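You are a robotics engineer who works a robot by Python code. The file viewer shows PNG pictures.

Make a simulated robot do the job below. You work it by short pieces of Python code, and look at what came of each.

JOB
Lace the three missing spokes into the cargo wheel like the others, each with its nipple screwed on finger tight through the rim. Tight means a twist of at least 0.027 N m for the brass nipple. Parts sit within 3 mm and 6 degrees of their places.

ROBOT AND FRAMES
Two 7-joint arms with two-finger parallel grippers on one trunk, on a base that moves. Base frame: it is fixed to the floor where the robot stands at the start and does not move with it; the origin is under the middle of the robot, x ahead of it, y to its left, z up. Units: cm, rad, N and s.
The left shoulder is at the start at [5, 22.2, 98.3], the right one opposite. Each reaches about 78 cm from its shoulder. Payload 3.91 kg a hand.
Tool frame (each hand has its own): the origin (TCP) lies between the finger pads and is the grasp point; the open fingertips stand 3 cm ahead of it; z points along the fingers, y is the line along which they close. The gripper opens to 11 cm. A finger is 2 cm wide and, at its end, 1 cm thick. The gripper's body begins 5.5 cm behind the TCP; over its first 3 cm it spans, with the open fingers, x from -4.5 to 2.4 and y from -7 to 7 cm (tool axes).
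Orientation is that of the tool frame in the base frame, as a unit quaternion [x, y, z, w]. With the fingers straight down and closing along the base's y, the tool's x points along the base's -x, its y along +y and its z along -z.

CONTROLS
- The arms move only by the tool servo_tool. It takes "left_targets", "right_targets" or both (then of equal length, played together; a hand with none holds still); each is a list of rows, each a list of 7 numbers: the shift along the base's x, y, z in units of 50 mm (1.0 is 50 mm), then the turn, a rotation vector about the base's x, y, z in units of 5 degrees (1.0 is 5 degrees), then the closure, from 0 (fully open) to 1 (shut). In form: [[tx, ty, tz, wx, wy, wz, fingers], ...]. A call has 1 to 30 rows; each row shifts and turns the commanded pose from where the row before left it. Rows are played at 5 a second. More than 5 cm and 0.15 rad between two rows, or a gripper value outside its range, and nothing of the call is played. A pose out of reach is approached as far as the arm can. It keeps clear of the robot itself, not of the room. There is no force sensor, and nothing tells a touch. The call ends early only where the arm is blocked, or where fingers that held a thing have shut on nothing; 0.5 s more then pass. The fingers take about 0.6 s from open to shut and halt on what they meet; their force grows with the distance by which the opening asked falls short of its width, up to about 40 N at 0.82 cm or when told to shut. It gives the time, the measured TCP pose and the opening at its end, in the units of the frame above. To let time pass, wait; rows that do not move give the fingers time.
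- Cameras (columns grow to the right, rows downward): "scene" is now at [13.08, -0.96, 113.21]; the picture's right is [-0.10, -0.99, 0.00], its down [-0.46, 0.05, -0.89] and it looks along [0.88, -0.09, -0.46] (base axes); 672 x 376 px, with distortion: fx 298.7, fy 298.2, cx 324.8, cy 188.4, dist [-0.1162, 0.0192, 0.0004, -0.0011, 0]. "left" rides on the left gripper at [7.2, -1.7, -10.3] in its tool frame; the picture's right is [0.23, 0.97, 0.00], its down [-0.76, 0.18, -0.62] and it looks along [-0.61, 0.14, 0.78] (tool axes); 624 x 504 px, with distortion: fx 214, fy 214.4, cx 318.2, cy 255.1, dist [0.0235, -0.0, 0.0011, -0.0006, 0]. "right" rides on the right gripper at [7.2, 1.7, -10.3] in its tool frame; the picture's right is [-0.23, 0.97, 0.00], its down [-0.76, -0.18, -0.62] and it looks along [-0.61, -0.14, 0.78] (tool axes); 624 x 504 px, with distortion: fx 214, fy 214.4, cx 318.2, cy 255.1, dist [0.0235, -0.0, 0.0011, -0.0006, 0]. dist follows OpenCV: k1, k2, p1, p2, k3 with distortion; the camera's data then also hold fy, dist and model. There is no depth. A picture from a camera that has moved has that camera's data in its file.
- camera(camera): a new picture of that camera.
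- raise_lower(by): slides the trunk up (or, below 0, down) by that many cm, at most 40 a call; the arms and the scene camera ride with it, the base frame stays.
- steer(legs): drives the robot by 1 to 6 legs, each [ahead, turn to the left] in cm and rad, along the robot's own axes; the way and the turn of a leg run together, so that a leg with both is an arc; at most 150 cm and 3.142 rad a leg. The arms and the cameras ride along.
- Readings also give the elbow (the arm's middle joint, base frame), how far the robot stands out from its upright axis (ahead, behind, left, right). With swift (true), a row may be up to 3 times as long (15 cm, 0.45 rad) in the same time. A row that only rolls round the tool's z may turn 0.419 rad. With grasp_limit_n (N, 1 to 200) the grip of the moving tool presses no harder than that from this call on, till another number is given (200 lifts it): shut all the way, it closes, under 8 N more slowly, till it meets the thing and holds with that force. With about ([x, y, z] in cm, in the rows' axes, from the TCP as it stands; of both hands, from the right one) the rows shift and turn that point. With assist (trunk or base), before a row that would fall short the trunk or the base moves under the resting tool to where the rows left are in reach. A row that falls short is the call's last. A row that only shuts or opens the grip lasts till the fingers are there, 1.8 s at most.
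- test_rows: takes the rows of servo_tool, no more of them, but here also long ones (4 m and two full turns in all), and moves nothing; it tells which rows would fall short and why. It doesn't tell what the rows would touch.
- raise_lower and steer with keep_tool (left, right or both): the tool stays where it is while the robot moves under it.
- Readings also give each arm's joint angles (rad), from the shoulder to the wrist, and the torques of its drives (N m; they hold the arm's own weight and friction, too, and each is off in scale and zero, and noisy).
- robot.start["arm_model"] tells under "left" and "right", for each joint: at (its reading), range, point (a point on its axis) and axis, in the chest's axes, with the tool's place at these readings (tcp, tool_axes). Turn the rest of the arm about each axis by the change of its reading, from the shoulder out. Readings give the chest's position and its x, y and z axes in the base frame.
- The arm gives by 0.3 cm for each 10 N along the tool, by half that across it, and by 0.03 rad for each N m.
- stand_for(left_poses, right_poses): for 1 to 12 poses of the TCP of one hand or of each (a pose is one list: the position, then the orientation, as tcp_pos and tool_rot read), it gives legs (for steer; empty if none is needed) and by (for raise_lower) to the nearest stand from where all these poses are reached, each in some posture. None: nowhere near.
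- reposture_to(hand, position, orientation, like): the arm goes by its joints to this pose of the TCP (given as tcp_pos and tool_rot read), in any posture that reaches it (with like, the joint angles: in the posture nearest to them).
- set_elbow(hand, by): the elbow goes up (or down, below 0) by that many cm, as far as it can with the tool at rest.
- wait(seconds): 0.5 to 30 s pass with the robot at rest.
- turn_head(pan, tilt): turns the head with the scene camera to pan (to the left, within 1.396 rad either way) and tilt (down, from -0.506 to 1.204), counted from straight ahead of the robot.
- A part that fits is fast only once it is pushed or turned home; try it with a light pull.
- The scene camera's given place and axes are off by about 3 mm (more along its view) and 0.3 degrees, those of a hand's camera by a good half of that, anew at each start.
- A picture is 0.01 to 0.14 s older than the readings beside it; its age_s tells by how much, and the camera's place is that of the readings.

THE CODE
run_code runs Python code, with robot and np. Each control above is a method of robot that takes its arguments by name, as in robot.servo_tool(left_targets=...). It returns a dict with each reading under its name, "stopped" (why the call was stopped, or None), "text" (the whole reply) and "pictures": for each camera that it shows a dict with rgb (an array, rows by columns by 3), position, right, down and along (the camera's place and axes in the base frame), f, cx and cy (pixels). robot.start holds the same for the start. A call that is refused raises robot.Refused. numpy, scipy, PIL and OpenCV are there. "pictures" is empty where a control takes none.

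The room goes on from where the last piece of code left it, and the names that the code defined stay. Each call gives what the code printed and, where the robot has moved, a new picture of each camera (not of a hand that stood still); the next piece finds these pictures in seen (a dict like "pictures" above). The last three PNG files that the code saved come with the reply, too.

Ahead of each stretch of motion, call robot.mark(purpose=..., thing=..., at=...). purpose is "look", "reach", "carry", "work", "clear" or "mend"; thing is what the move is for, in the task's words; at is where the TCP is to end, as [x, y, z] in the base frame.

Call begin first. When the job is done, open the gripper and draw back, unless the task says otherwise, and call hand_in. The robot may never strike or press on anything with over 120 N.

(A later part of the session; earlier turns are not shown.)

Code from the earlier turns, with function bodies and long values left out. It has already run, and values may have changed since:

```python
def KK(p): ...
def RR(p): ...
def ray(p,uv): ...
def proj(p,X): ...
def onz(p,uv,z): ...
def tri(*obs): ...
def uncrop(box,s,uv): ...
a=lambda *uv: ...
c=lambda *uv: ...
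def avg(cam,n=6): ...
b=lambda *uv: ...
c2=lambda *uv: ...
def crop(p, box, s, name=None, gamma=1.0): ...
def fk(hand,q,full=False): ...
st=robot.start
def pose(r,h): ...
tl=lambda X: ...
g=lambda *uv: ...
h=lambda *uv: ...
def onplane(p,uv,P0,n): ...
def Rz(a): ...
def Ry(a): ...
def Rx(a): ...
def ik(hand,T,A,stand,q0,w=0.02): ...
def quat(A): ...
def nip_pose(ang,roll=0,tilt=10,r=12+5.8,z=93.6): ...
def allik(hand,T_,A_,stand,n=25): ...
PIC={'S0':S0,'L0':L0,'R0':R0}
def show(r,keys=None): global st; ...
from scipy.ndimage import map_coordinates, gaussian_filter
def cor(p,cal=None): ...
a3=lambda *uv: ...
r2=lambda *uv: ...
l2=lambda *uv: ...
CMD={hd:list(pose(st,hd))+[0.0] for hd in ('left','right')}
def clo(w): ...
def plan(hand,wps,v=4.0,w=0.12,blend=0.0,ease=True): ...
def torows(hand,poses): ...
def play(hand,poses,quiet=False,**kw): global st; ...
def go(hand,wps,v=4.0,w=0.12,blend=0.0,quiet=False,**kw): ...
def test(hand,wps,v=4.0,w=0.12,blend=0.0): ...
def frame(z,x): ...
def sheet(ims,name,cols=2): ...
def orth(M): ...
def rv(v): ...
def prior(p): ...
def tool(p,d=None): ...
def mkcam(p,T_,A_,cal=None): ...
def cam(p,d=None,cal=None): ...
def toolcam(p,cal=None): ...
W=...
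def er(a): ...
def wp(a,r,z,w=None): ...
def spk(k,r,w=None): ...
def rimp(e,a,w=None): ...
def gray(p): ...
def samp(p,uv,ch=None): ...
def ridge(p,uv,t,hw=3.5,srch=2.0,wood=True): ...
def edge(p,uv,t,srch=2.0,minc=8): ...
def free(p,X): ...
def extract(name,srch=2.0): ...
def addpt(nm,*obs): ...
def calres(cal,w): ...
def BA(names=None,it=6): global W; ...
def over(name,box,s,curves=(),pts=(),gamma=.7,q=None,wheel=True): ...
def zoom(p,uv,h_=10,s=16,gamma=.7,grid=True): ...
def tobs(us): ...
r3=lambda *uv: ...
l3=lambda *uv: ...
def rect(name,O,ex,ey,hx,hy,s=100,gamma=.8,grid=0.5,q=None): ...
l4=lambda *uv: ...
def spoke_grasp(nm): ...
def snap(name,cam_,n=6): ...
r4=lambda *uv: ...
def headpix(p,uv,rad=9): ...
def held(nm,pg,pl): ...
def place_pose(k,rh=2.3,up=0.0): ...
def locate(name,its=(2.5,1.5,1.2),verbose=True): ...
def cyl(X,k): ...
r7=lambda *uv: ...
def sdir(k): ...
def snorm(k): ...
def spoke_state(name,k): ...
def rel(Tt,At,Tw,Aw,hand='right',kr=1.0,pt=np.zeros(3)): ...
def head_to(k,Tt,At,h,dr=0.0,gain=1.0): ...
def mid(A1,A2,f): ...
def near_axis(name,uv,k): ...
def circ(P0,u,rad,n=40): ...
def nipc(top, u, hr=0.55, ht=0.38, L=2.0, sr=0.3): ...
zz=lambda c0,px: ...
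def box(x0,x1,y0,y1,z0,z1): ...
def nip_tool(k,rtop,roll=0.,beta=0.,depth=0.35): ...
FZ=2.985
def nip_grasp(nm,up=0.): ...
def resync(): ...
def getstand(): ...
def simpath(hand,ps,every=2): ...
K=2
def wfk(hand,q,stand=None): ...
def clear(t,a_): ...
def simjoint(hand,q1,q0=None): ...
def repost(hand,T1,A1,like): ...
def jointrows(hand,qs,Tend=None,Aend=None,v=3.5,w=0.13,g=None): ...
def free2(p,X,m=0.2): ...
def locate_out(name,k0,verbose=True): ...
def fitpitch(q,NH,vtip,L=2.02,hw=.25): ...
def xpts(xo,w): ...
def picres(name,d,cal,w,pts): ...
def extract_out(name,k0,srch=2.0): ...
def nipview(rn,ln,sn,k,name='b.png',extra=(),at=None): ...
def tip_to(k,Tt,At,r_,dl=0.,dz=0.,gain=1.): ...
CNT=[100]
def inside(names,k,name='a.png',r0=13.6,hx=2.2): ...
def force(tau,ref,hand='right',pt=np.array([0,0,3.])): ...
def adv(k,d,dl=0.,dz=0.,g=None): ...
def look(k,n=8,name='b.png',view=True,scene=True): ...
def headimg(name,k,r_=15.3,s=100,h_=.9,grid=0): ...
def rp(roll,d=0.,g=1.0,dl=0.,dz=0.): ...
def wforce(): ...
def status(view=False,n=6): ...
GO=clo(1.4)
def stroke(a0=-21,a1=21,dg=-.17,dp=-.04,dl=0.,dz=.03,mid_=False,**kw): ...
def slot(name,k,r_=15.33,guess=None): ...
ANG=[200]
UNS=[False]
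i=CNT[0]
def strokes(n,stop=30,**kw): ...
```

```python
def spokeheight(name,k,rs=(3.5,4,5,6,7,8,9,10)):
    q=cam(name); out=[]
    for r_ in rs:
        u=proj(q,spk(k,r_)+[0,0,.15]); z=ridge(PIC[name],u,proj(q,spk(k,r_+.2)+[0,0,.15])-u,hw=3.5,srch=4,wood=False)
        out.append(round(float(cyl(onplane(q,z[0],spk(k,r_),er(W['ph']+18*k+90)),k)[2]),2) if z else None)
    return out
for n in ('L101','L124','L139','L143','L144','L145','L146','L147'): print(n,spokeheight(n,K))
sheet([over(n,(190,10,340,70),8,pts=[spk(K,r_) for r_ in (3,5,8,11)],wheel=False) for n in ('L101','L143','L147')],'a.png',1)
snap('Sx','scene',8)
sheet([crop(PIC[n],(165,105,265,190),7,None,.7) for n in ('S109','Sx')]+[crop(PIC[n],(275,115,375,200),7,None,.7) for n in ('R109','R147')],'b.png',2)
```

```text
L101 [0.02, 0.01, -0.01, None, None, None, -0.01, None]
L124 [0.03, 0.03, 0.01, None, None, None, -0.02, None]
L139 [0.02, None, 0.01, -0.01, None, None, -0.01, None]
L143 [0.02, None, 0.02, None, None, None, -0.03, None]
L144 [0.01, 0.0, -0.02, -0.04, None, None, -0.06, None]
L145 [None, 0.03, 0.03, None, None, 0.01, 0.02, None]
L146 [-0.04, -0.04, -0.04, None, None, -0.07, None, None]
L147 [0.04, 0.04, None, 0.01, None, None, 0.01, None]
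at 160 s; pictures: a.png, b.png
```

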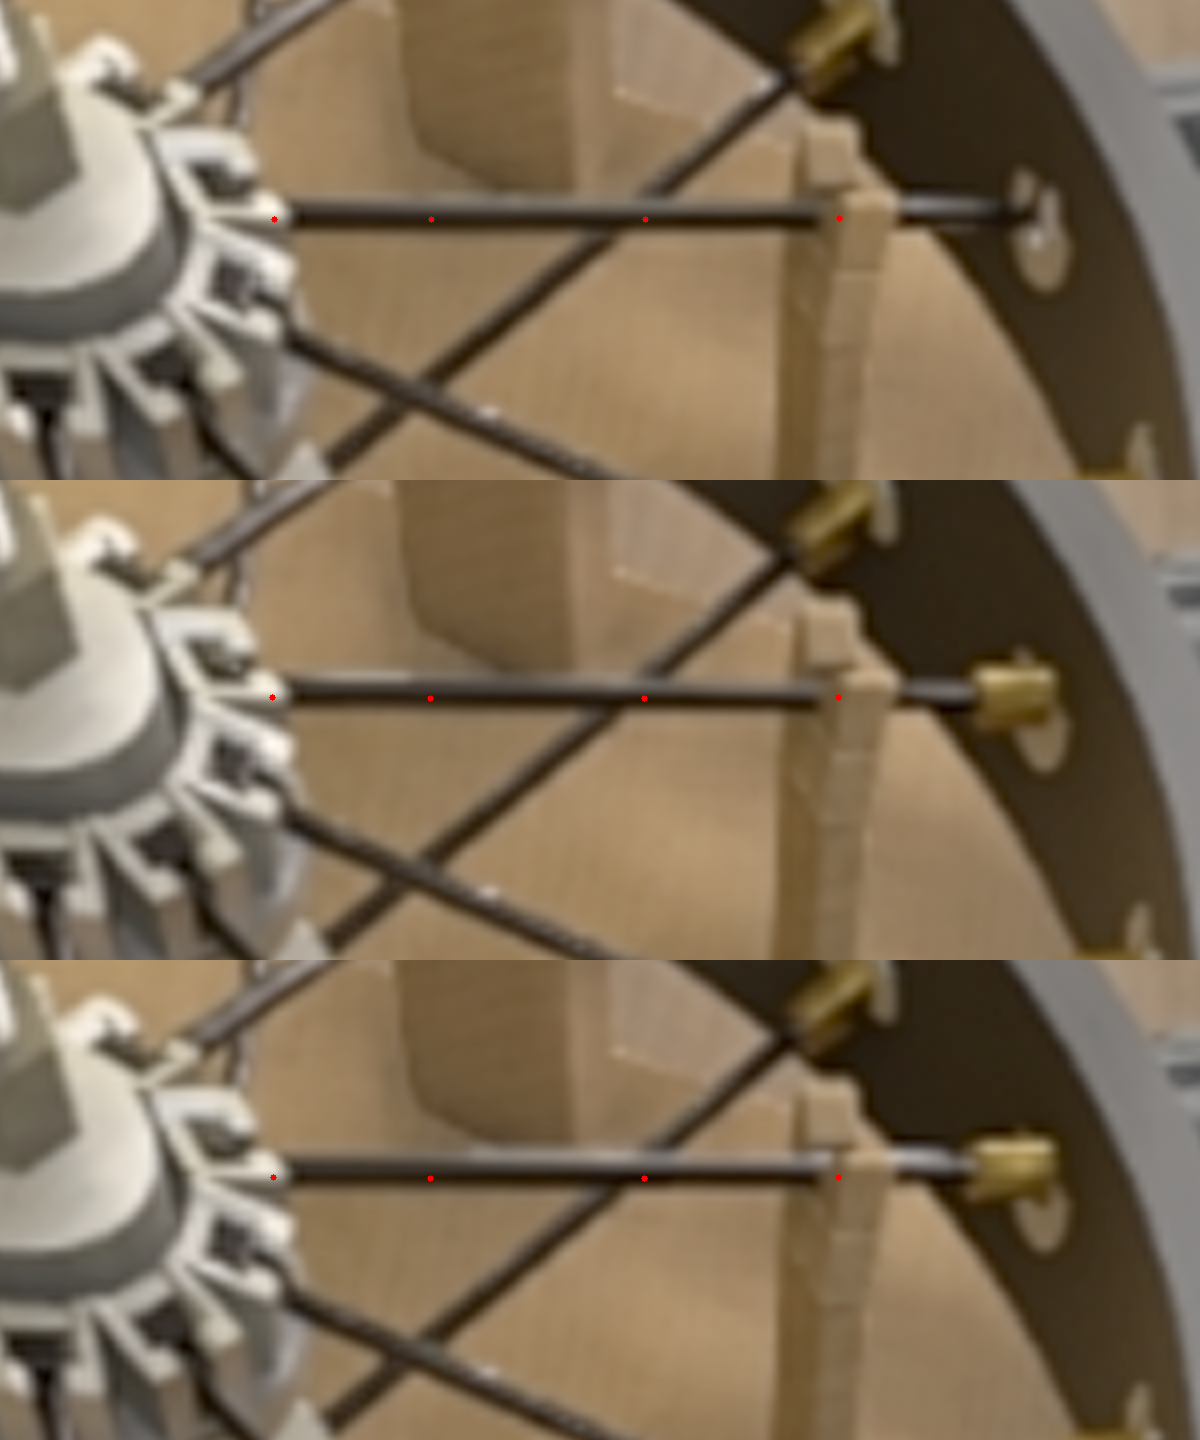

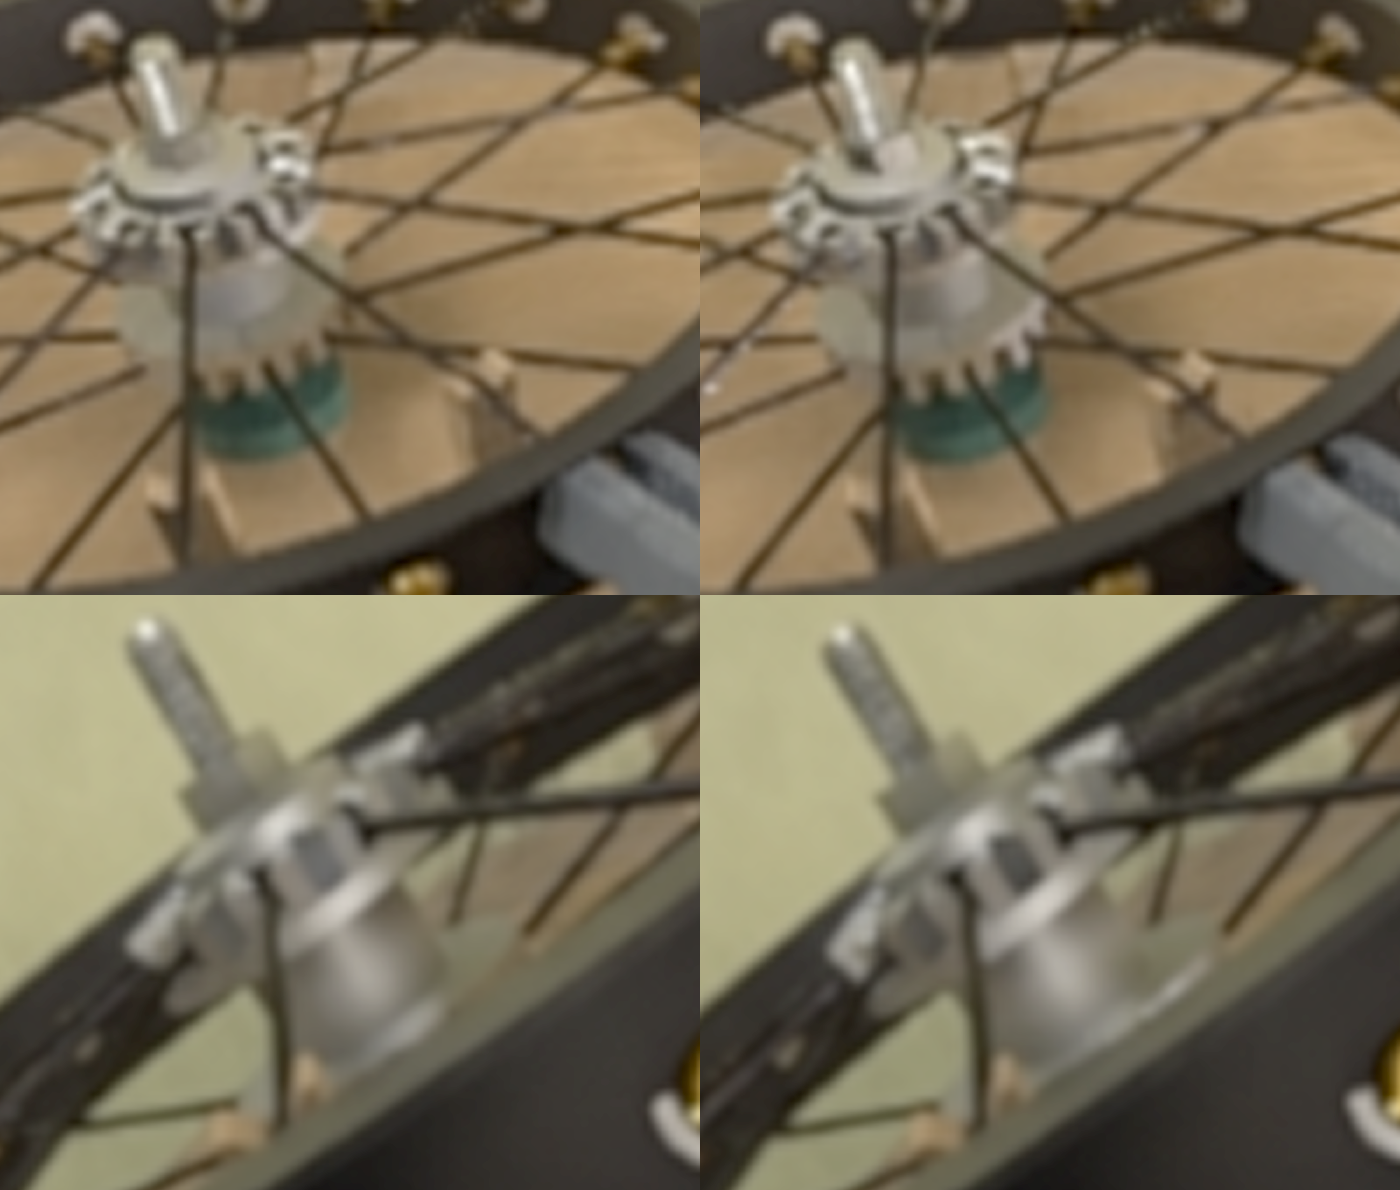

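```python
strokes(3,dg=-.13,dp=-.12,dl=.02)
print(spokeheight('L%d'%CNT[0],K))
```

```text
148 tips [14.893 -0.046 -0.184] roll -21.4 w 1.45 F(in,lat,up) [0.  0.1 0.3] t7 -0.06 slot (24, 0.24, -0.05)
149 tips [14.871 -0.019 -0.097] roll 20.7 w 0.99 F(in,lat,up) [-1.5  0.7 -0.2] t7 -0.04 slot (56, 0.21, -0.1)
    angle (924, 0.24, 0.05) (956, 0.21, 0.1) gain 32
150 tips [14.881  0.015 -0.16 ] roll -21.7 w 1.39 F(in,lat,up) [-1.1  0.1  0.1] t7 -0.03 slot (57, 0.15, -0.02)
151 tips [14.85  -0.07  -0.172] roll 20.7 w 1.05 F(in,lat,up) [ 3.3 -0.7 -0.4] t7 -0.06 slot (94, 0.14, 0.0)
    angle (957, 0.15, 0.03) (994, 0.14, 0.0) gain 37
152 tips [14.897 -0.041 -0.123] roll -21.6 w 1.43 F(in,lat,up) [ 0.8 -0.1  0.6] t7 -0.03 slot (97, 0.11, 0.03)
153 tips [14.86  -0.092 -0.141] roll 20.5 w 1.01 F(in,lat,up) [-1.2 -0.   0.1] t7 -0.08 slot (139, 0.09, 0.08)
    angle (997, 0.11, -0.02) (1039, 0.09, -0.07) gain 41
[0.02, 0.01, 0.01, None, None, None, -0.02, None]
at 169 s; pictures: scene, b.png, a.png
```

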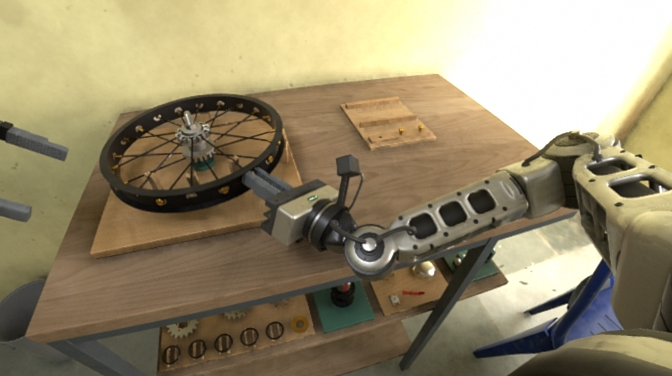

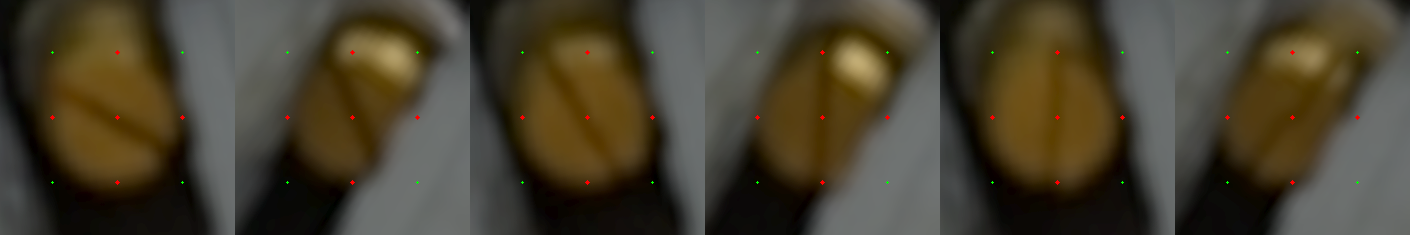

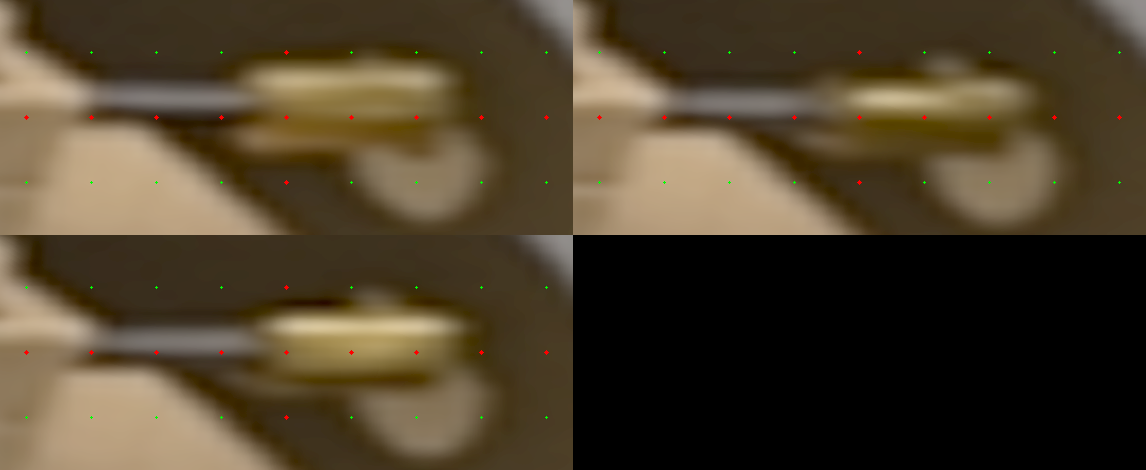

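```python
strokes(4,dg=-.13,dp=-.12,dl=.02)
print(spokeheight('L%d'%CNT[0],K))
```

```text
154 tips [14.941 -0.038 -0.1  ] roll -21.5 w 1.34 F(in,lat,up) [ 0.3 -0.2  0.3] t7 0.01 slot (131, 0.24, 0.08)
155 tips [14.879 -0.021 -0.084] roll 20.8 w 1.02 F(in,lat,up) [-2.4 -0.3  0.2] t7 -0.02 slot (166, 0.24, 0.08)
    angle (1031, 0.24, -0.07) (1066, 0.24, -0.07) gain 35
156 tips [14.929  0.054 -0.111] roll -21.5 w 1.42 F(in,lat,up) [-1.   0.2  0.2] t7 0.02 slot (152, 0.25, 0.08)
157 tips [14.849 -0.076 -0.134] roll 20.6 w 0.99 F(in,lat,up) [-0.6 -0.1  0.3] t7 0.0 slot (0, 0.23, -0.12)
    angle (1052, 0.25, -0.07) (1080, 0.23, -0.12) gain 28
[0.04, 0.04, None, None, None, None, 0.01, None]
at 175 s; pictures: scene, b.png, a.png
```

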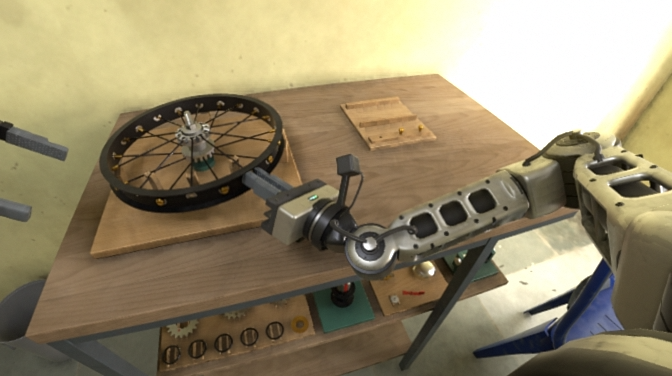

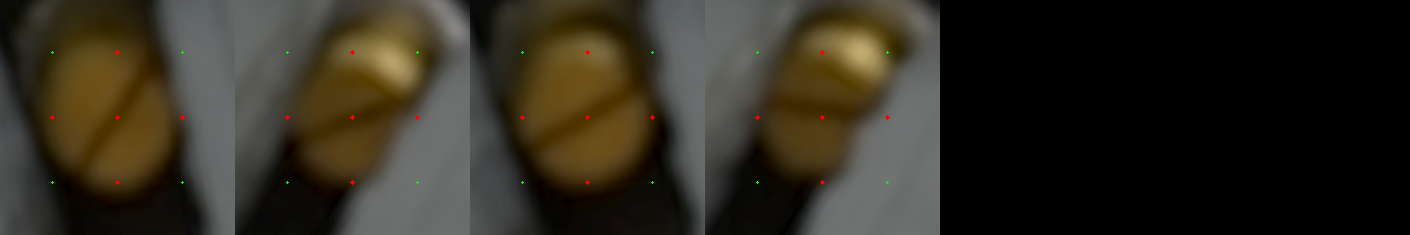

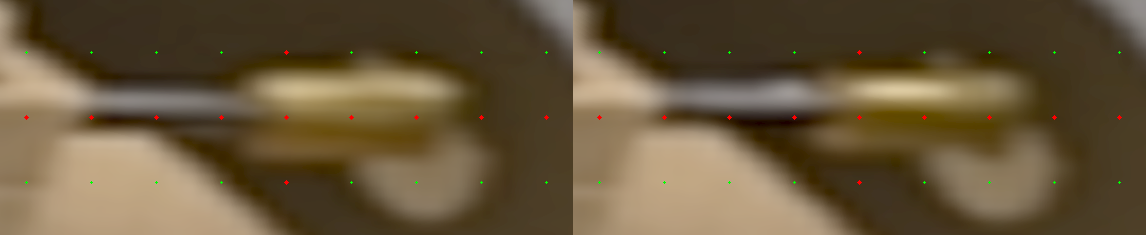

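```python
strokes(4,stop=16,dg=-.11,dp=-.11,dl=.02)
print(spokeheight('L%d'%CNT[0],K))
```

```text
158 tips [14.879 -0.031 -0.184] roll -21.7 w 1.38 F(in,lat,up) [-0.4 -0.  -0.2] t7 -0.01 slot (0, 0.24, -0.05)
159 tips [14.852 -0.023 -0.135] roll 20.4 w 0.99 F(in,lat,up) [0.4 1.2 0.1] t7 -0.06 slot (33, 0.2, -0.1)
    angle (1080, 0.24, -0.05) (1113, 0.2, -0.1) gain 33
160 tips [14.901  0.033 -0.207] roll -21.8 w 1.39 F(in,lat,up) [ 1.8 -0.4 -0.2] t7 -0.05 slot (26, 0.23, -0.07)
161 tips [14.855 -0.062 -0.178] roll 20.5 w 0.99 F(in,lat,up) [-1.4  0.6  0. ] t7 -0.02 slot (64, 0.23, -0.1)
    angle (1106, 0.23, -0.07) (1144, 0.23, -0.1) gain 38
162 tips [14.872 -0.035 -0.183] roll -21.6 w 1.36 F(in,lat,up) [0.8 0.4 0.1] t7 -0.07 slot (55, 0.17, -0.02)
163 tips [14.925 -0.077 -0.12 ] roll 20.5 w 1.01 F(in,lat,up) [-2.4  0.5  0.4] t7 0.01 slot (90, 0.14, 0.03)
    angle (1135, 0.17, -0.02) (1170, 0.14, 0.03) gain 35
164 tips [14.897 -0.048 -0.183] roll -21.5 w 1.39 F(in,lat,up) [0.4 0.3 0.5] t7 -0.06 slot (90, 0.05, 0.0)
165 tips [14.858 -0.061 -0.163] roll 20.2 w 1.0 F(in,lat,up) [-1.7  0.3 -0.2] t7 -0.01 slot (126, 0.08, 0.08)
    angle (1170, 0.05, 0.0) (1206, 0.08, 0.08) gain 41
[0.04, 0.03, None, None, None, None, -0.0, None]
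at 186 s; pictures: scene, b.png, a.png
```

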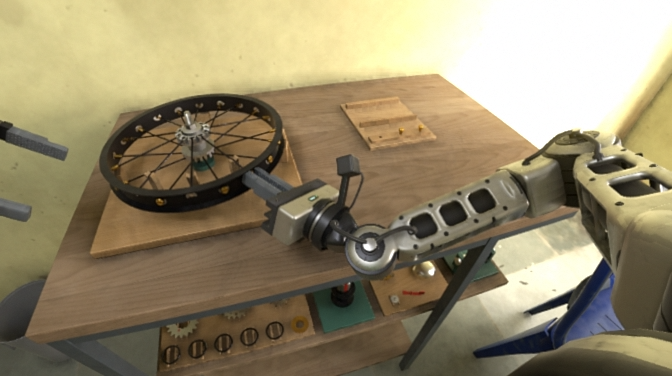

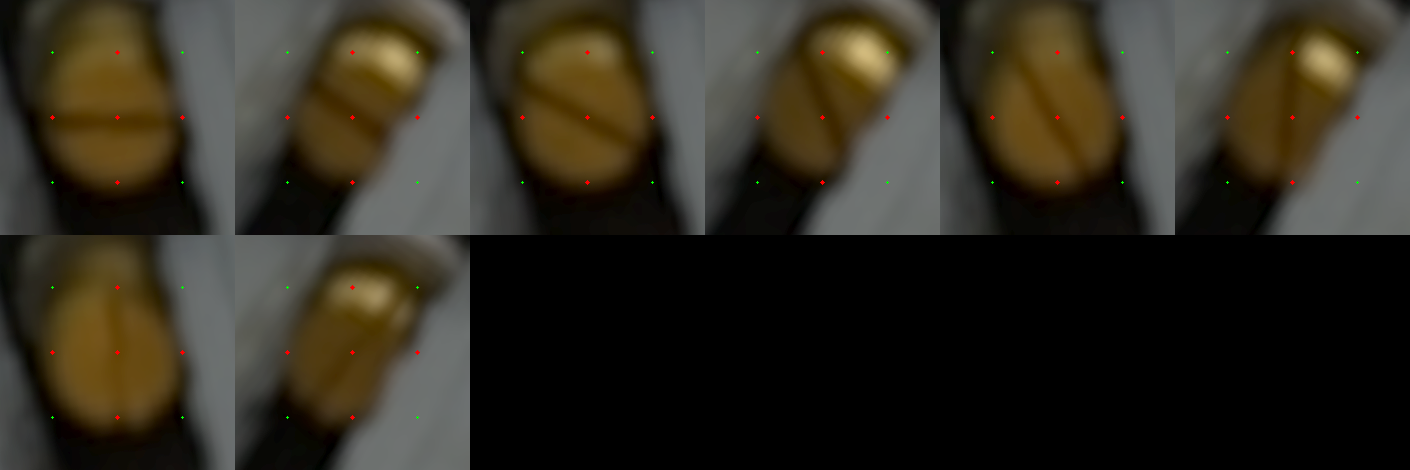

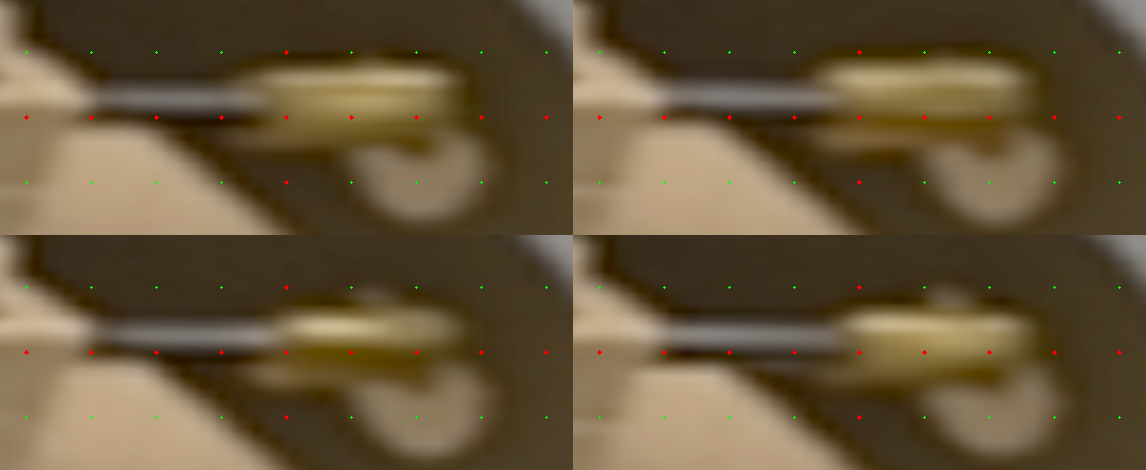

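```python
def shank_end(name,k):
    v_=spk(k,14.0)-cam(name)['position']; e=np.cross(sdir(k),v_); e/=np.linalg.norm(e); e*=np.sign(e[2])
    im=rect(name,spk(k,13.5),sdir(k),e,.9,.4,50,grid=0,gamma=1).astype(float)
    b_=(im[...,0]-im[...,2])[10:24].mean(0); lo=np.median(b_[:12]); hi=np.median(b_[55:70])
    return round(float(13.5+(60-np.clip((b_[:60]-lo)/(hi-lo),0,1).sum()-45)/50*.989),3)
def topr(name,k):
    im=headimg(name,k,15.33,50,1.0).astype(float); b_=im[...,0]-im[...,2]
    v_=cam(name)['position']-spk(k,15.33); d=-np.array([v_@er(W['ph']+18*k+90),-v_@snorm(k)]); tn=np.linalg.norm(d)/(v_@sdir(k)); d/=np.linalg.norm(d)
    s=np.arange(.1,.95,.01); pr=np.mean([map_coordinates(b_,[50+50*(s*d[1]+o*d[0]),50+50*(s*d[0]-o*d[1])],order=1) for o in (-.1,0,.1)],0)
    hi=pr[:15].mean(); lo=pr[-8:].mean(); e=.1+np.clip((pr-lo)/(hi-lo),0,1).sum()*.01
    return round(float(15.33+(e-.5)/tn),3)
for j in range(107,CNT[0]+1):
    print(j,'open' if PIC['R%d'%j]['w']>1.2 else '    ',shank_end('L%d'%j,K),topr('R%d'%j,K),slot('R%d'%j,K)[0],spokeheight('L%d'%j,K,(3.5,4,5)))
print('fitted',[shank_end('L%d'%j,1) for j in (101,120,150,165)],[topr('R%d'%j,3) for j in (101,109,110,150,165)],[topr('R%d'%j,1) for j in (101,109,110,150,165)])
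```

```text
107      13.44 15.422 4 [-0.04, -0.04, -0.04]
108      13.434 15.476 2 [-0.06, -0.06, None]
109      13.461 15.48 23 [-0.04, -0.04, -0.04]
110 open 13.491 15.547 22 [-0.04, -0.04, -0.04]
111      13.491 15.501 19 [None, 0.06, 0.04]
112      13.397 15.443 55 [None, None, 0.05]
113      13.409 15.374 90 [0.03, 0.03, 0.03]
114      13.483 15.392 149 [0.03, 0.02, None]
115      13.348 15.396 164 [0.02, 0.02, None]
116      13.392 15.464 19 [0.03, 0.02, None]
117      13.405 15.502 49 [0.03, 0.03, None]
118      13.403 15.388 86 [0.03, 0.03, 0.02]
119      13.448 15.428 130 [0.03, 0.02, None]
120      13.404 15.476 166 [0.03, 0.02, None]
121      13.412 15.528 14 [None, None, 0.04]
122      13.413 15.458 44 [0.05, 0.03, None]
123      13.409 15.32 87 [0.04, 0.04, None]
124      13.411 15.343 91 [0.03, 0.03, 0.01]
125      13.509 15.48 130 [0.02, 0.01, 0.01]
126      13.336 15.469 161 [0.04, 0.03, 0.02]
127      13.32 15.401 10 [0.03, 0.03, 0.03]
128      13.412 15.368 33 [0.13, 0.12, 0.09]
129      13.376 15.385 66 [0.1, 0.1, 0.09]
130      13.401 15.388 91 [0.06, 0.04, 0.02]
131      13.333 15.298 143 [0.03, 0.04, 0.03]
132 open 13.405 15.395 133 [-0.04, -0.04, -0.05]
133      13.343 15.386 172 [0.04, 0.03, 0.02]
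134 open 13.353 15.41 158 [-0.0, -0.01, -0.02]
135      13.392 15.354 22 [None, 0.03, 0.02]
136 open 13.389 15.409 10 [-0.04, -0.04, -0.05]
137      13.328 15.315 56 [0.05, 0.04, None]
138 open 13.417 15.414 43 [-0.04, -0.04, -0.05]
139      13.383 15.39 90 [0.02, None, 0.01]
140 open 13.434 15.342 89 [-0.05, -0.05, -0.05]
141      13.459 15.365 88 [0.04, 0.04, 0.03]
142 open 13.398 15.41 120 [-0.04, -0.04, -0.05]
143      13.368 15.478 165 [0.02, None, 0.02]
144 open 13.38 15.429 151 [0.01, 0.0, -0.02]
145      13.309 15.327 13 [None, 0.03, 0.03]
146 open 13.334 15.391 1 [-0.04, -0.04, -0.04]
147      13.348 15.289 30 [0.04, 0.04, None]
148 open 13.392 15.349 24 [-0.04, -0.04, -0.04]
149      13.263 15.265 56 [None, 0.07, 0.05]
150 open 13.379 15.304 57 [-0.05, -0.05, -0.05]
151      13.337 15.334 94 [0.05, 0.04, 0.04]
152 open 13.34 15.314 97 [0.0, -0.0, -0.02]
153      13.418 15.345 139 [0.02, 0.01, 0.01]
154 open 13.374 15.365 131 [0.01, 0.01, -0.01]
155      13.29 15.31 166 [0.03, 0.03, 0.02]
156 open 13.378 15.322 152 [-0.05, -0.04, -0.05]
157      13.307 15.243 0 [0.04, 0.04, None]
158 open 13.286 15.364 0 [-0.04, -0.04, -0.04]
159      13.373 15.263 33 [None, None, 0.03]
160 open 13.399 15.32 26 [-0.05, -0.05, -0.06]
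161      13.316 15.226 64 [0.05, 0.05, 0.03]
162 open 13.399 15.325 55 [-0.05, -0.05, -0.06]
163      13.408 15.332 90 [None, None, 0.03]
164 open 13.452 15.363 90 [-0.04, -0.04, -0.05]
165      13.464 15.346 126 [0.04, 0.03, None]
fitted [13.296, 13.311, 13.279, 13.304] [15.286, 15.293, 15.301, 15.286, 15.303] [15.34, 15.315, 15.309, 15.301, 15.303]
at 186 s; pictures: none, as the robot has not moved
```

```python
def strokes(n,stop=16,**kw):
    js=[]
    for j in range(n):
        with contextlib.redirect_stdout(io.StringIO()) as buf: stroke(mid_=True,**kw)
        i=CNT[0]; js+=[i-1,i]
        a0=slot('R%d'%(i-1),K,guess=(ANG[-1]-25,ANG[-1]+12)); b0=a0[0] if a0[1]>=.1 else ANG[-1]-5
        a1=slot('R%d'%i,K,guess=(b0-8,b0+55)); b1=a1[0] if a1[1]>=.1 else b0+38
        ANG.append(b1); ft=[(lambda t,a_:cyl(t+a_[:,2]*FZ,K))(*tool(PIC['R%d'%m])) for m in (i-1,i)]
        print(i,'slot',a0[:2],a1[:2],'gain',b1-b0,'top',topr('R%d'%(i-1),K),topr('R%d'%i,K),'end',shank_end('L%d'%(i-1),K),shank_end('L%d'%i,K),'tips',ft[0].round(2),ft[1].round(2),'w',st['right_grip_width'],'F',wforce(),'h',spokeheight('L%d'%i,K,(4,)))
        if st['stopped'] or st['right_grip_width']<0.8 or b1-b0<stop or b0-ANG[-2]<-22: print(buf.getvalue()); break
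    js=js[-18:]
    sheet([headimg('R%d'%j,K,s=130,grid=.5) for j in js],'b.png',6)
import contextlib, io
ANG[-1]=1206
strokes(9,dg=-.13,dp=-.12,dl=.03,dz=.05)
```

```text
167 slot (1200, 0.23) (1243, 0.21) gain 43 top 15.389 15.438 end 13.462 13.347 tips [14.96 -0.08 -0.12] [14.86 -0.08 -0.12] w 1.03 F [-3.1  0.   0.3] h [0.03]
169 slot (1234, 0.23) (1272, 0.26) gain 38 top 15.421 15.447 end 13.382 13.417 tips [14.89 -0.09 -0.12] [14.88 -0.04 -0.15] w 1.03 F [-1.8 -0.2  0.8] h [0.06]
171 slot (1259, 0.22) (1297, 0.24) gain 38 top 15.409 15.297 end 13.46 13.351 tips [14.94  0.02 -0.1 ] [14.85 -0.   -0.1 ] w 1.03 F [-1.7 -0.1  0.4] h [0.03]
173 slot (1286, 0.22) (1324, 0.23) gain 38 top 15.348 15.397 end 13.416 13.348 tips [14.89  0.05 -0.14] [14.86 -0.11 -0.16] w 0.99 F [-0.4 -0.  -0.5] h [0.02]
175 slot (1331, 0.07) (1331, 0.04) gain 38 top 15.312 15.351 end 13.348 13.397 tips [14.88  0.   -0.18] [14.87 -0.09 -0.18] w 1.05 F [-2.6  0.4 -0. ] h [0.03]
177 slot (1361, 0.1) (1409, 0.17) gain 48 top 15.369 15.382 end 13.443 13.4 tips [14.91 -0.02 -0.1 ] [14.86 -0.07 -0.11] w 0.97 F [-1.4  1.   0.1] h [0.04]
179 slot (1397, 0.26) (1442, 0.24) gain 45 top 15.37 15.328 end 13.422 13.384 tips [14.89  0.   -0.05] [14.86 -0.05 -0.04] w 1.07 F [-1.1  0.2  0.4] h [0.06]
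181 slot (1422, 0.23) (1462, 0.25) gain 40 top 15.342 15.311 end 13.386 13.369 tips [14.91  0.05 -0.1 ] [14.87 -0.05 -0.1 ] w 1.0 F [-1.3 -0.4  0.1] h [0.07]
183 slot (1445, 0.21) (1457, 0.24) gain 12 top 15.359 15.307 end 13.382 13.307 tips [14.87  0.07 -0.12] [14.87 -0.03 -0.13] w 0.98 F [-0.4  0.5  0. ] h [0.1]
182 tips [14.871  0.072 -0.123] roll -21.9 w 1.38 F(in,lat,up) [-0.  -0.1 -0. ] t7 -0.08 slot (5, 0.21, -0.05)
183 tips [14.871 -0.033 -0.13 ] roll 20.3 w 0.98 F(in,lat,up) [-0.4  0.5  0. ] t7 0.04 slot (17, 0.24, -0.07)
at 212 s; pictures: scene, b.png
```

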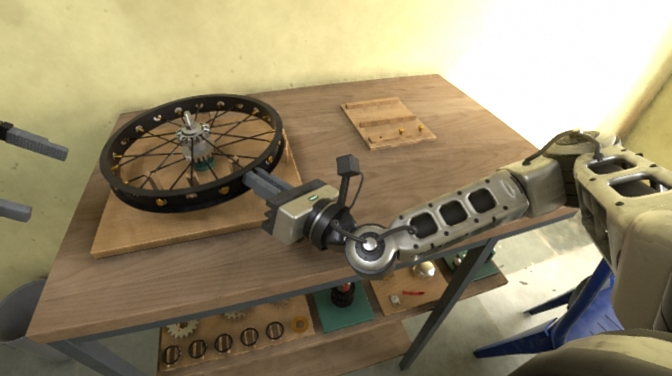

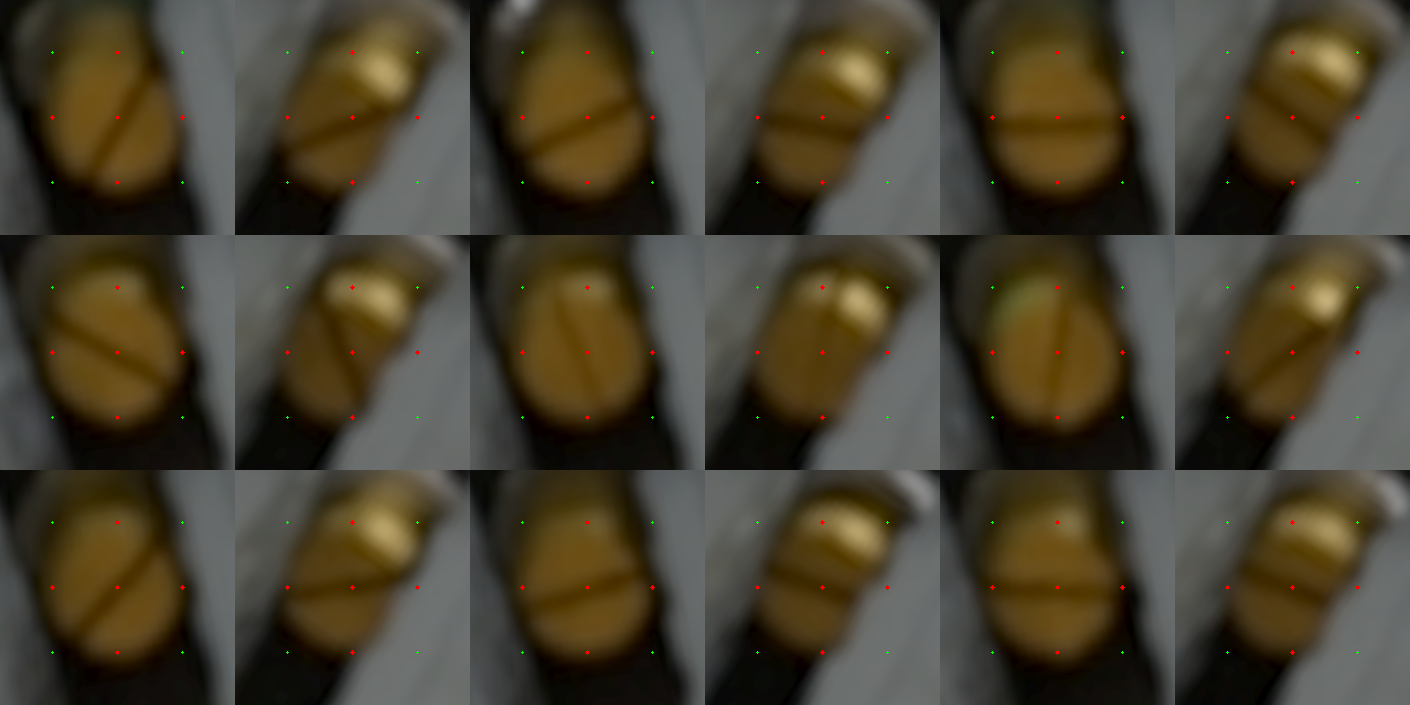

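```python
for d_ in (-.27,-.40):
    play('right',[rp(21,d_,1,.03,.05)],quiet=True); Tt,At=status(); i=CNT[0]
    print('   axial tool-cmd',-(Tt-CMD['right'][0])@sdir(K),'top',topr('R%d'%i,K),'end',shank_end('L%d'%i,K),spokeheight('L%d'%i,K))
for j in range(176,184): print(j,-(tool(PIC['R%d'%j])[0]-PIC['R%d'%j]['cmd'][0])@sdir(K))
```

```text
184 tips [14.88  -0.046 -0.107] roll 20.3 w 0.97 F(in,lat,up) [-5.6  0.4 -0.2] t7 -0.05 slot (23, 0.23, -0.07)
   axial tool-cmd 0.012285555703078013 top 15.312 end 13.337 [0.14, 0.14, None, None, None, None, 0.06, None]
185 tips [14.913 -0.01  -0.083] roll 20.3 w 0.97 F(in,lat,up) [-5.8 -0.1  0. ] t7 0.05 slot (21, 0.23, -0.1)
   axial tool-cmd 0.11195928365022338 top 15.29 end 13.341 [0.17, 0.17, 0.15, None, 0.13, None, 0.1, None]
176 -0.15829547203839678
177 -0.11687866959235232
178 -0.12598045904769767
179 -0.10856883090886764
180 -0.15734036570816576
181 -0.1300418734462458
182 -0.12014060187637543
183 -0.13147887201106007
at 213 s; pictures: scene
```

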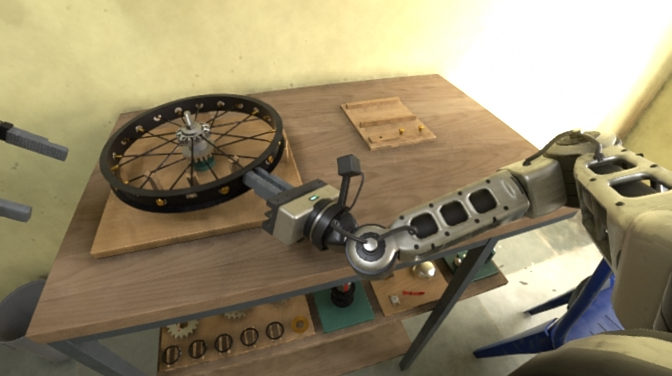

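```python
play('right',[rp(21,-.2,1,.03,.05),rp(21,-.2,GO,.03,.05),rp(5,-.15,GO,.03,.05),rp(-12,-.15,GO,.03,.05)],quiet=True); status(n=10); i=CNT[0]
for j in (178,180,182,183,185,i): print(j,spokeheight('L%d'%j,K),topr('R%d'%j,K),shank_end('L%d'%j,K))
sheet([over(n,(190,10,340,70),8,pts=[spk(K,r_) for r_ in (3,5,8,11)],wheel=False) for n in ('L182','L185','L%d'%i)],'a.png',1)
sheet([zoom(n,proj(cam(n),spk(K,2.4)),18,13,.8,False) for n in ('L182','L185','L%d'%i,'R182','R185','R%d'%i)],'b.png',3)
```

```text
186 tips [14.882  0.022 -0.1  ] roll -12.9 w 1.36 F(in,lat,up) [ 0.1 -0.2  0.1] t7 -0.07 slot (0, 0.23, -0.05)
178 [-0.05, -0.05, None, None, None, None, -0.07, None] 15.37 13.422
180 [-0.04, -0.04, -0.04, -0.05, None, None, -0.07, None] 15.342 13.386
182 [-0.01, -0.01, -0.03, None, None, None, -0.06, None] 15.359 13.382
183 [0.11, 0.1, 0.08, None, 0.06, None, 0.05, None] 15.307 13.307
185 [0.17, 0.17, 0.15, None, 0.13, None, 0.1, None] 15.29 13.341
186 [-0.04, -0.04, -0.05, -0.06, None, -0.07, -0.07, None] 15.355 13.335
at 214 s; pictures: scene, right, a.png, b.png
```

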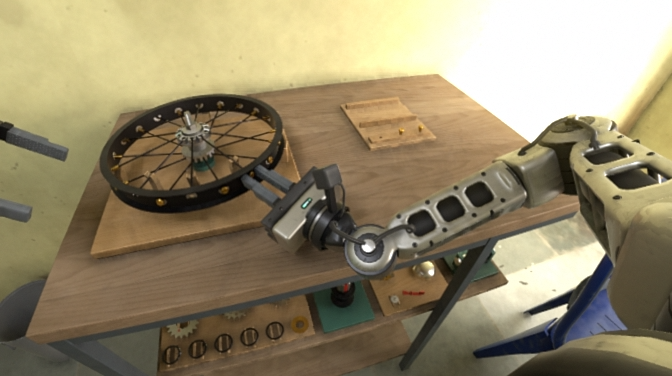

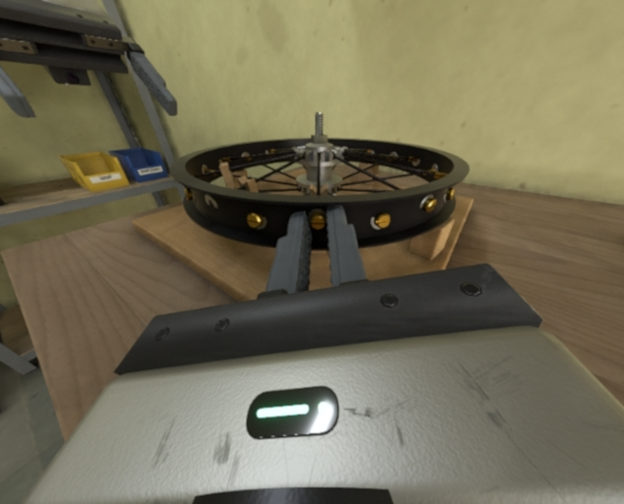

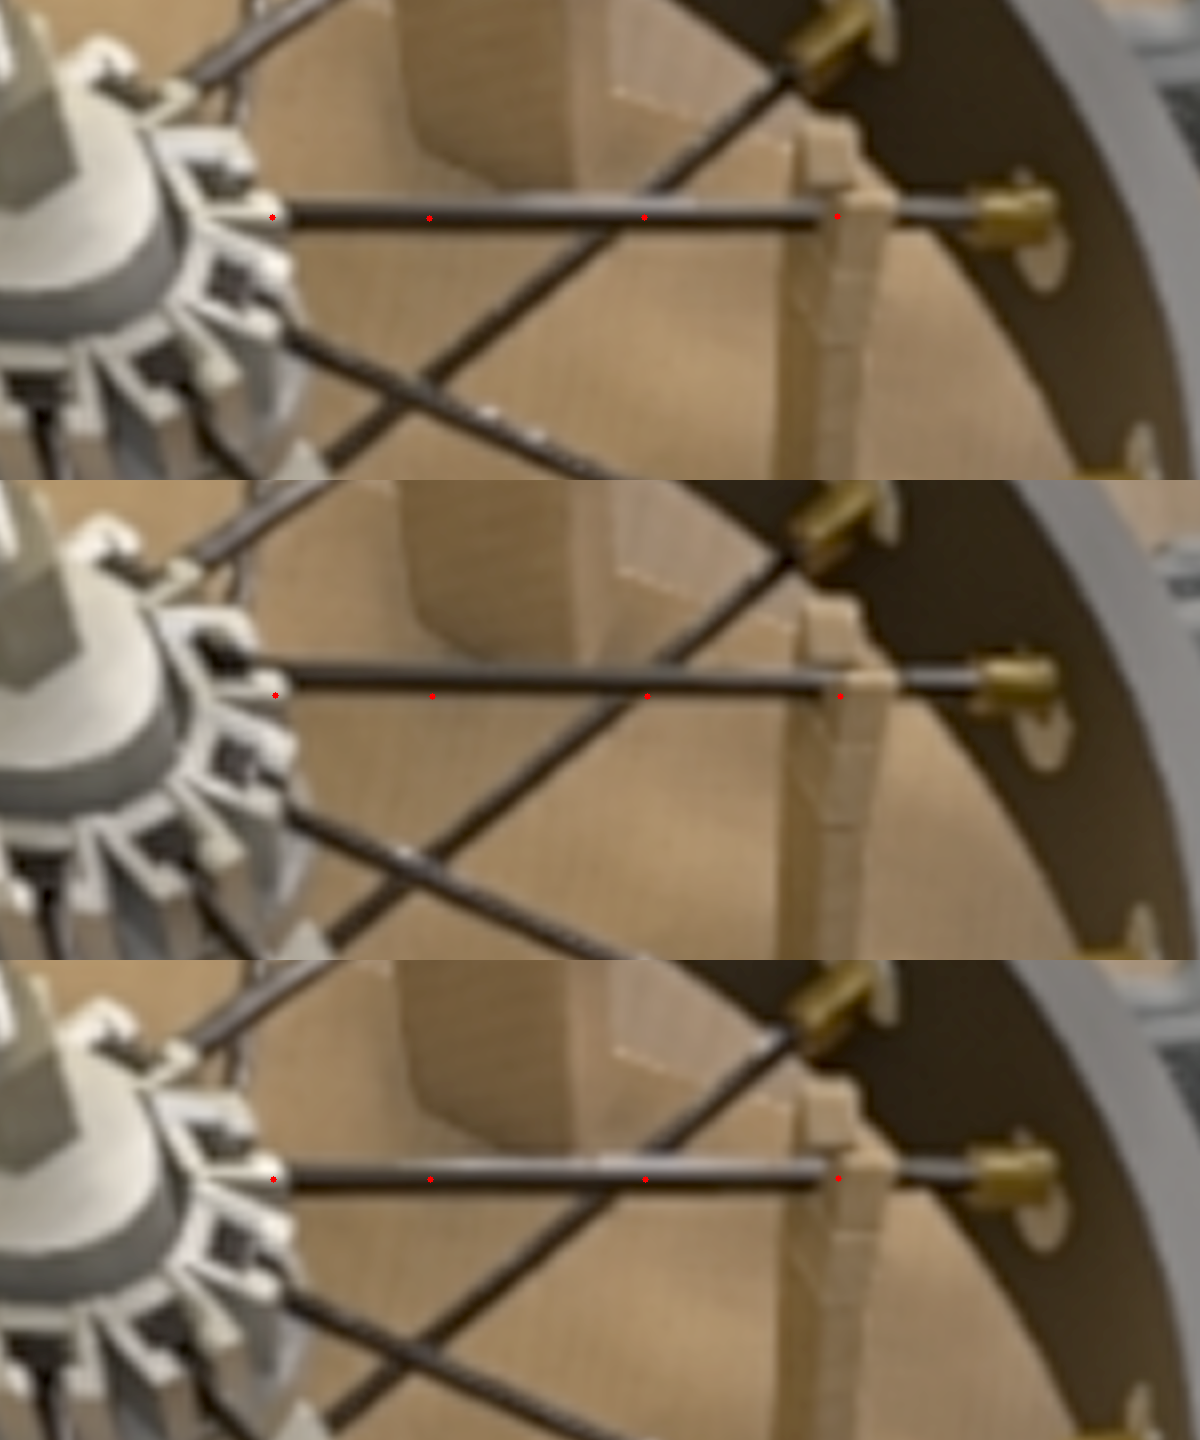

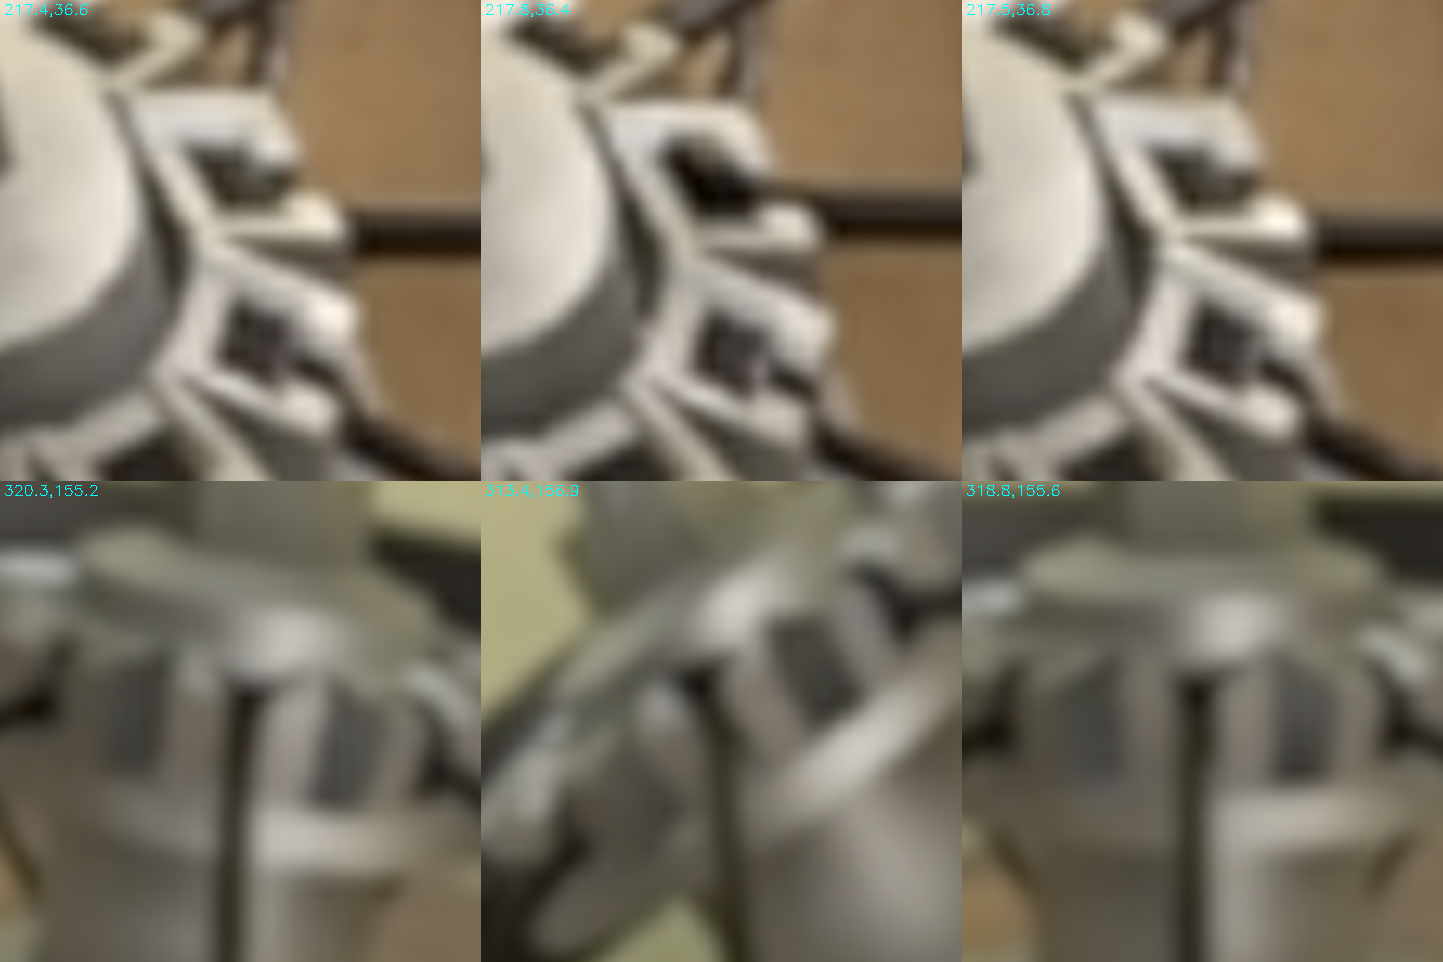

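```python
play('right',[rp(-12,-.15,1,.03,.05)]+[rp(a_,-.14,1,.03,.05) for a_ in (-2,6,14,21)],quiet=True,grasp_limit_n=6.5); status(); i=CNT[0]
print(spokeheight('L%d'%i,K),topr('R%d'%i,K),shank_end('L%d'%i,K))
play('right',[rp(21,-.14,GO,.03,.05),rp(10,-.15,GO,.03,.05),rp(0,-.17,GO,.03,.05)],quiet=True); status(n=10); i=CNT[0]
print(spokeheight('L%d'%i,K),topr('R%d'%i,K),shank_end('L%d'%i,K))
sheet([headimg('R%d'%j,K,s=150,grid=.5) for j in (182,183,186,i-1,i)],'b.png',5)
sheet([over(n,(190,10,340,70),8,pts=[spk(K,r_) for r_ in (3,5,8,11)],wheel=False) for n in ('L%d'%(i-1),'L%d'%i)],'a.png',1)
```

```text
187 tips [14.86  -0.002 -0.095] roll 20.2 w 0.99 F(in,lat,up) [-1.4  1.1  0.1] t7 -0.06 slot (23, 0.23, -0.1)
[0.22, 0.2, None, None, 0.16, None, 0.14, 0.1] 15.253 13.289
188 tips [14.944 -0.024 -0.088] roll -0.8 w 1.39 F(in,lat,up) [-1.3 -0.3  0. ] t7 -0.09 slot (4, 0.2, -0.07)
[0.0, -0.0, -0.03, -0.04, None, None, -0.05, None] 15.355 13.399
at 217 s; pictures: scene, right, b.png, a.png
```

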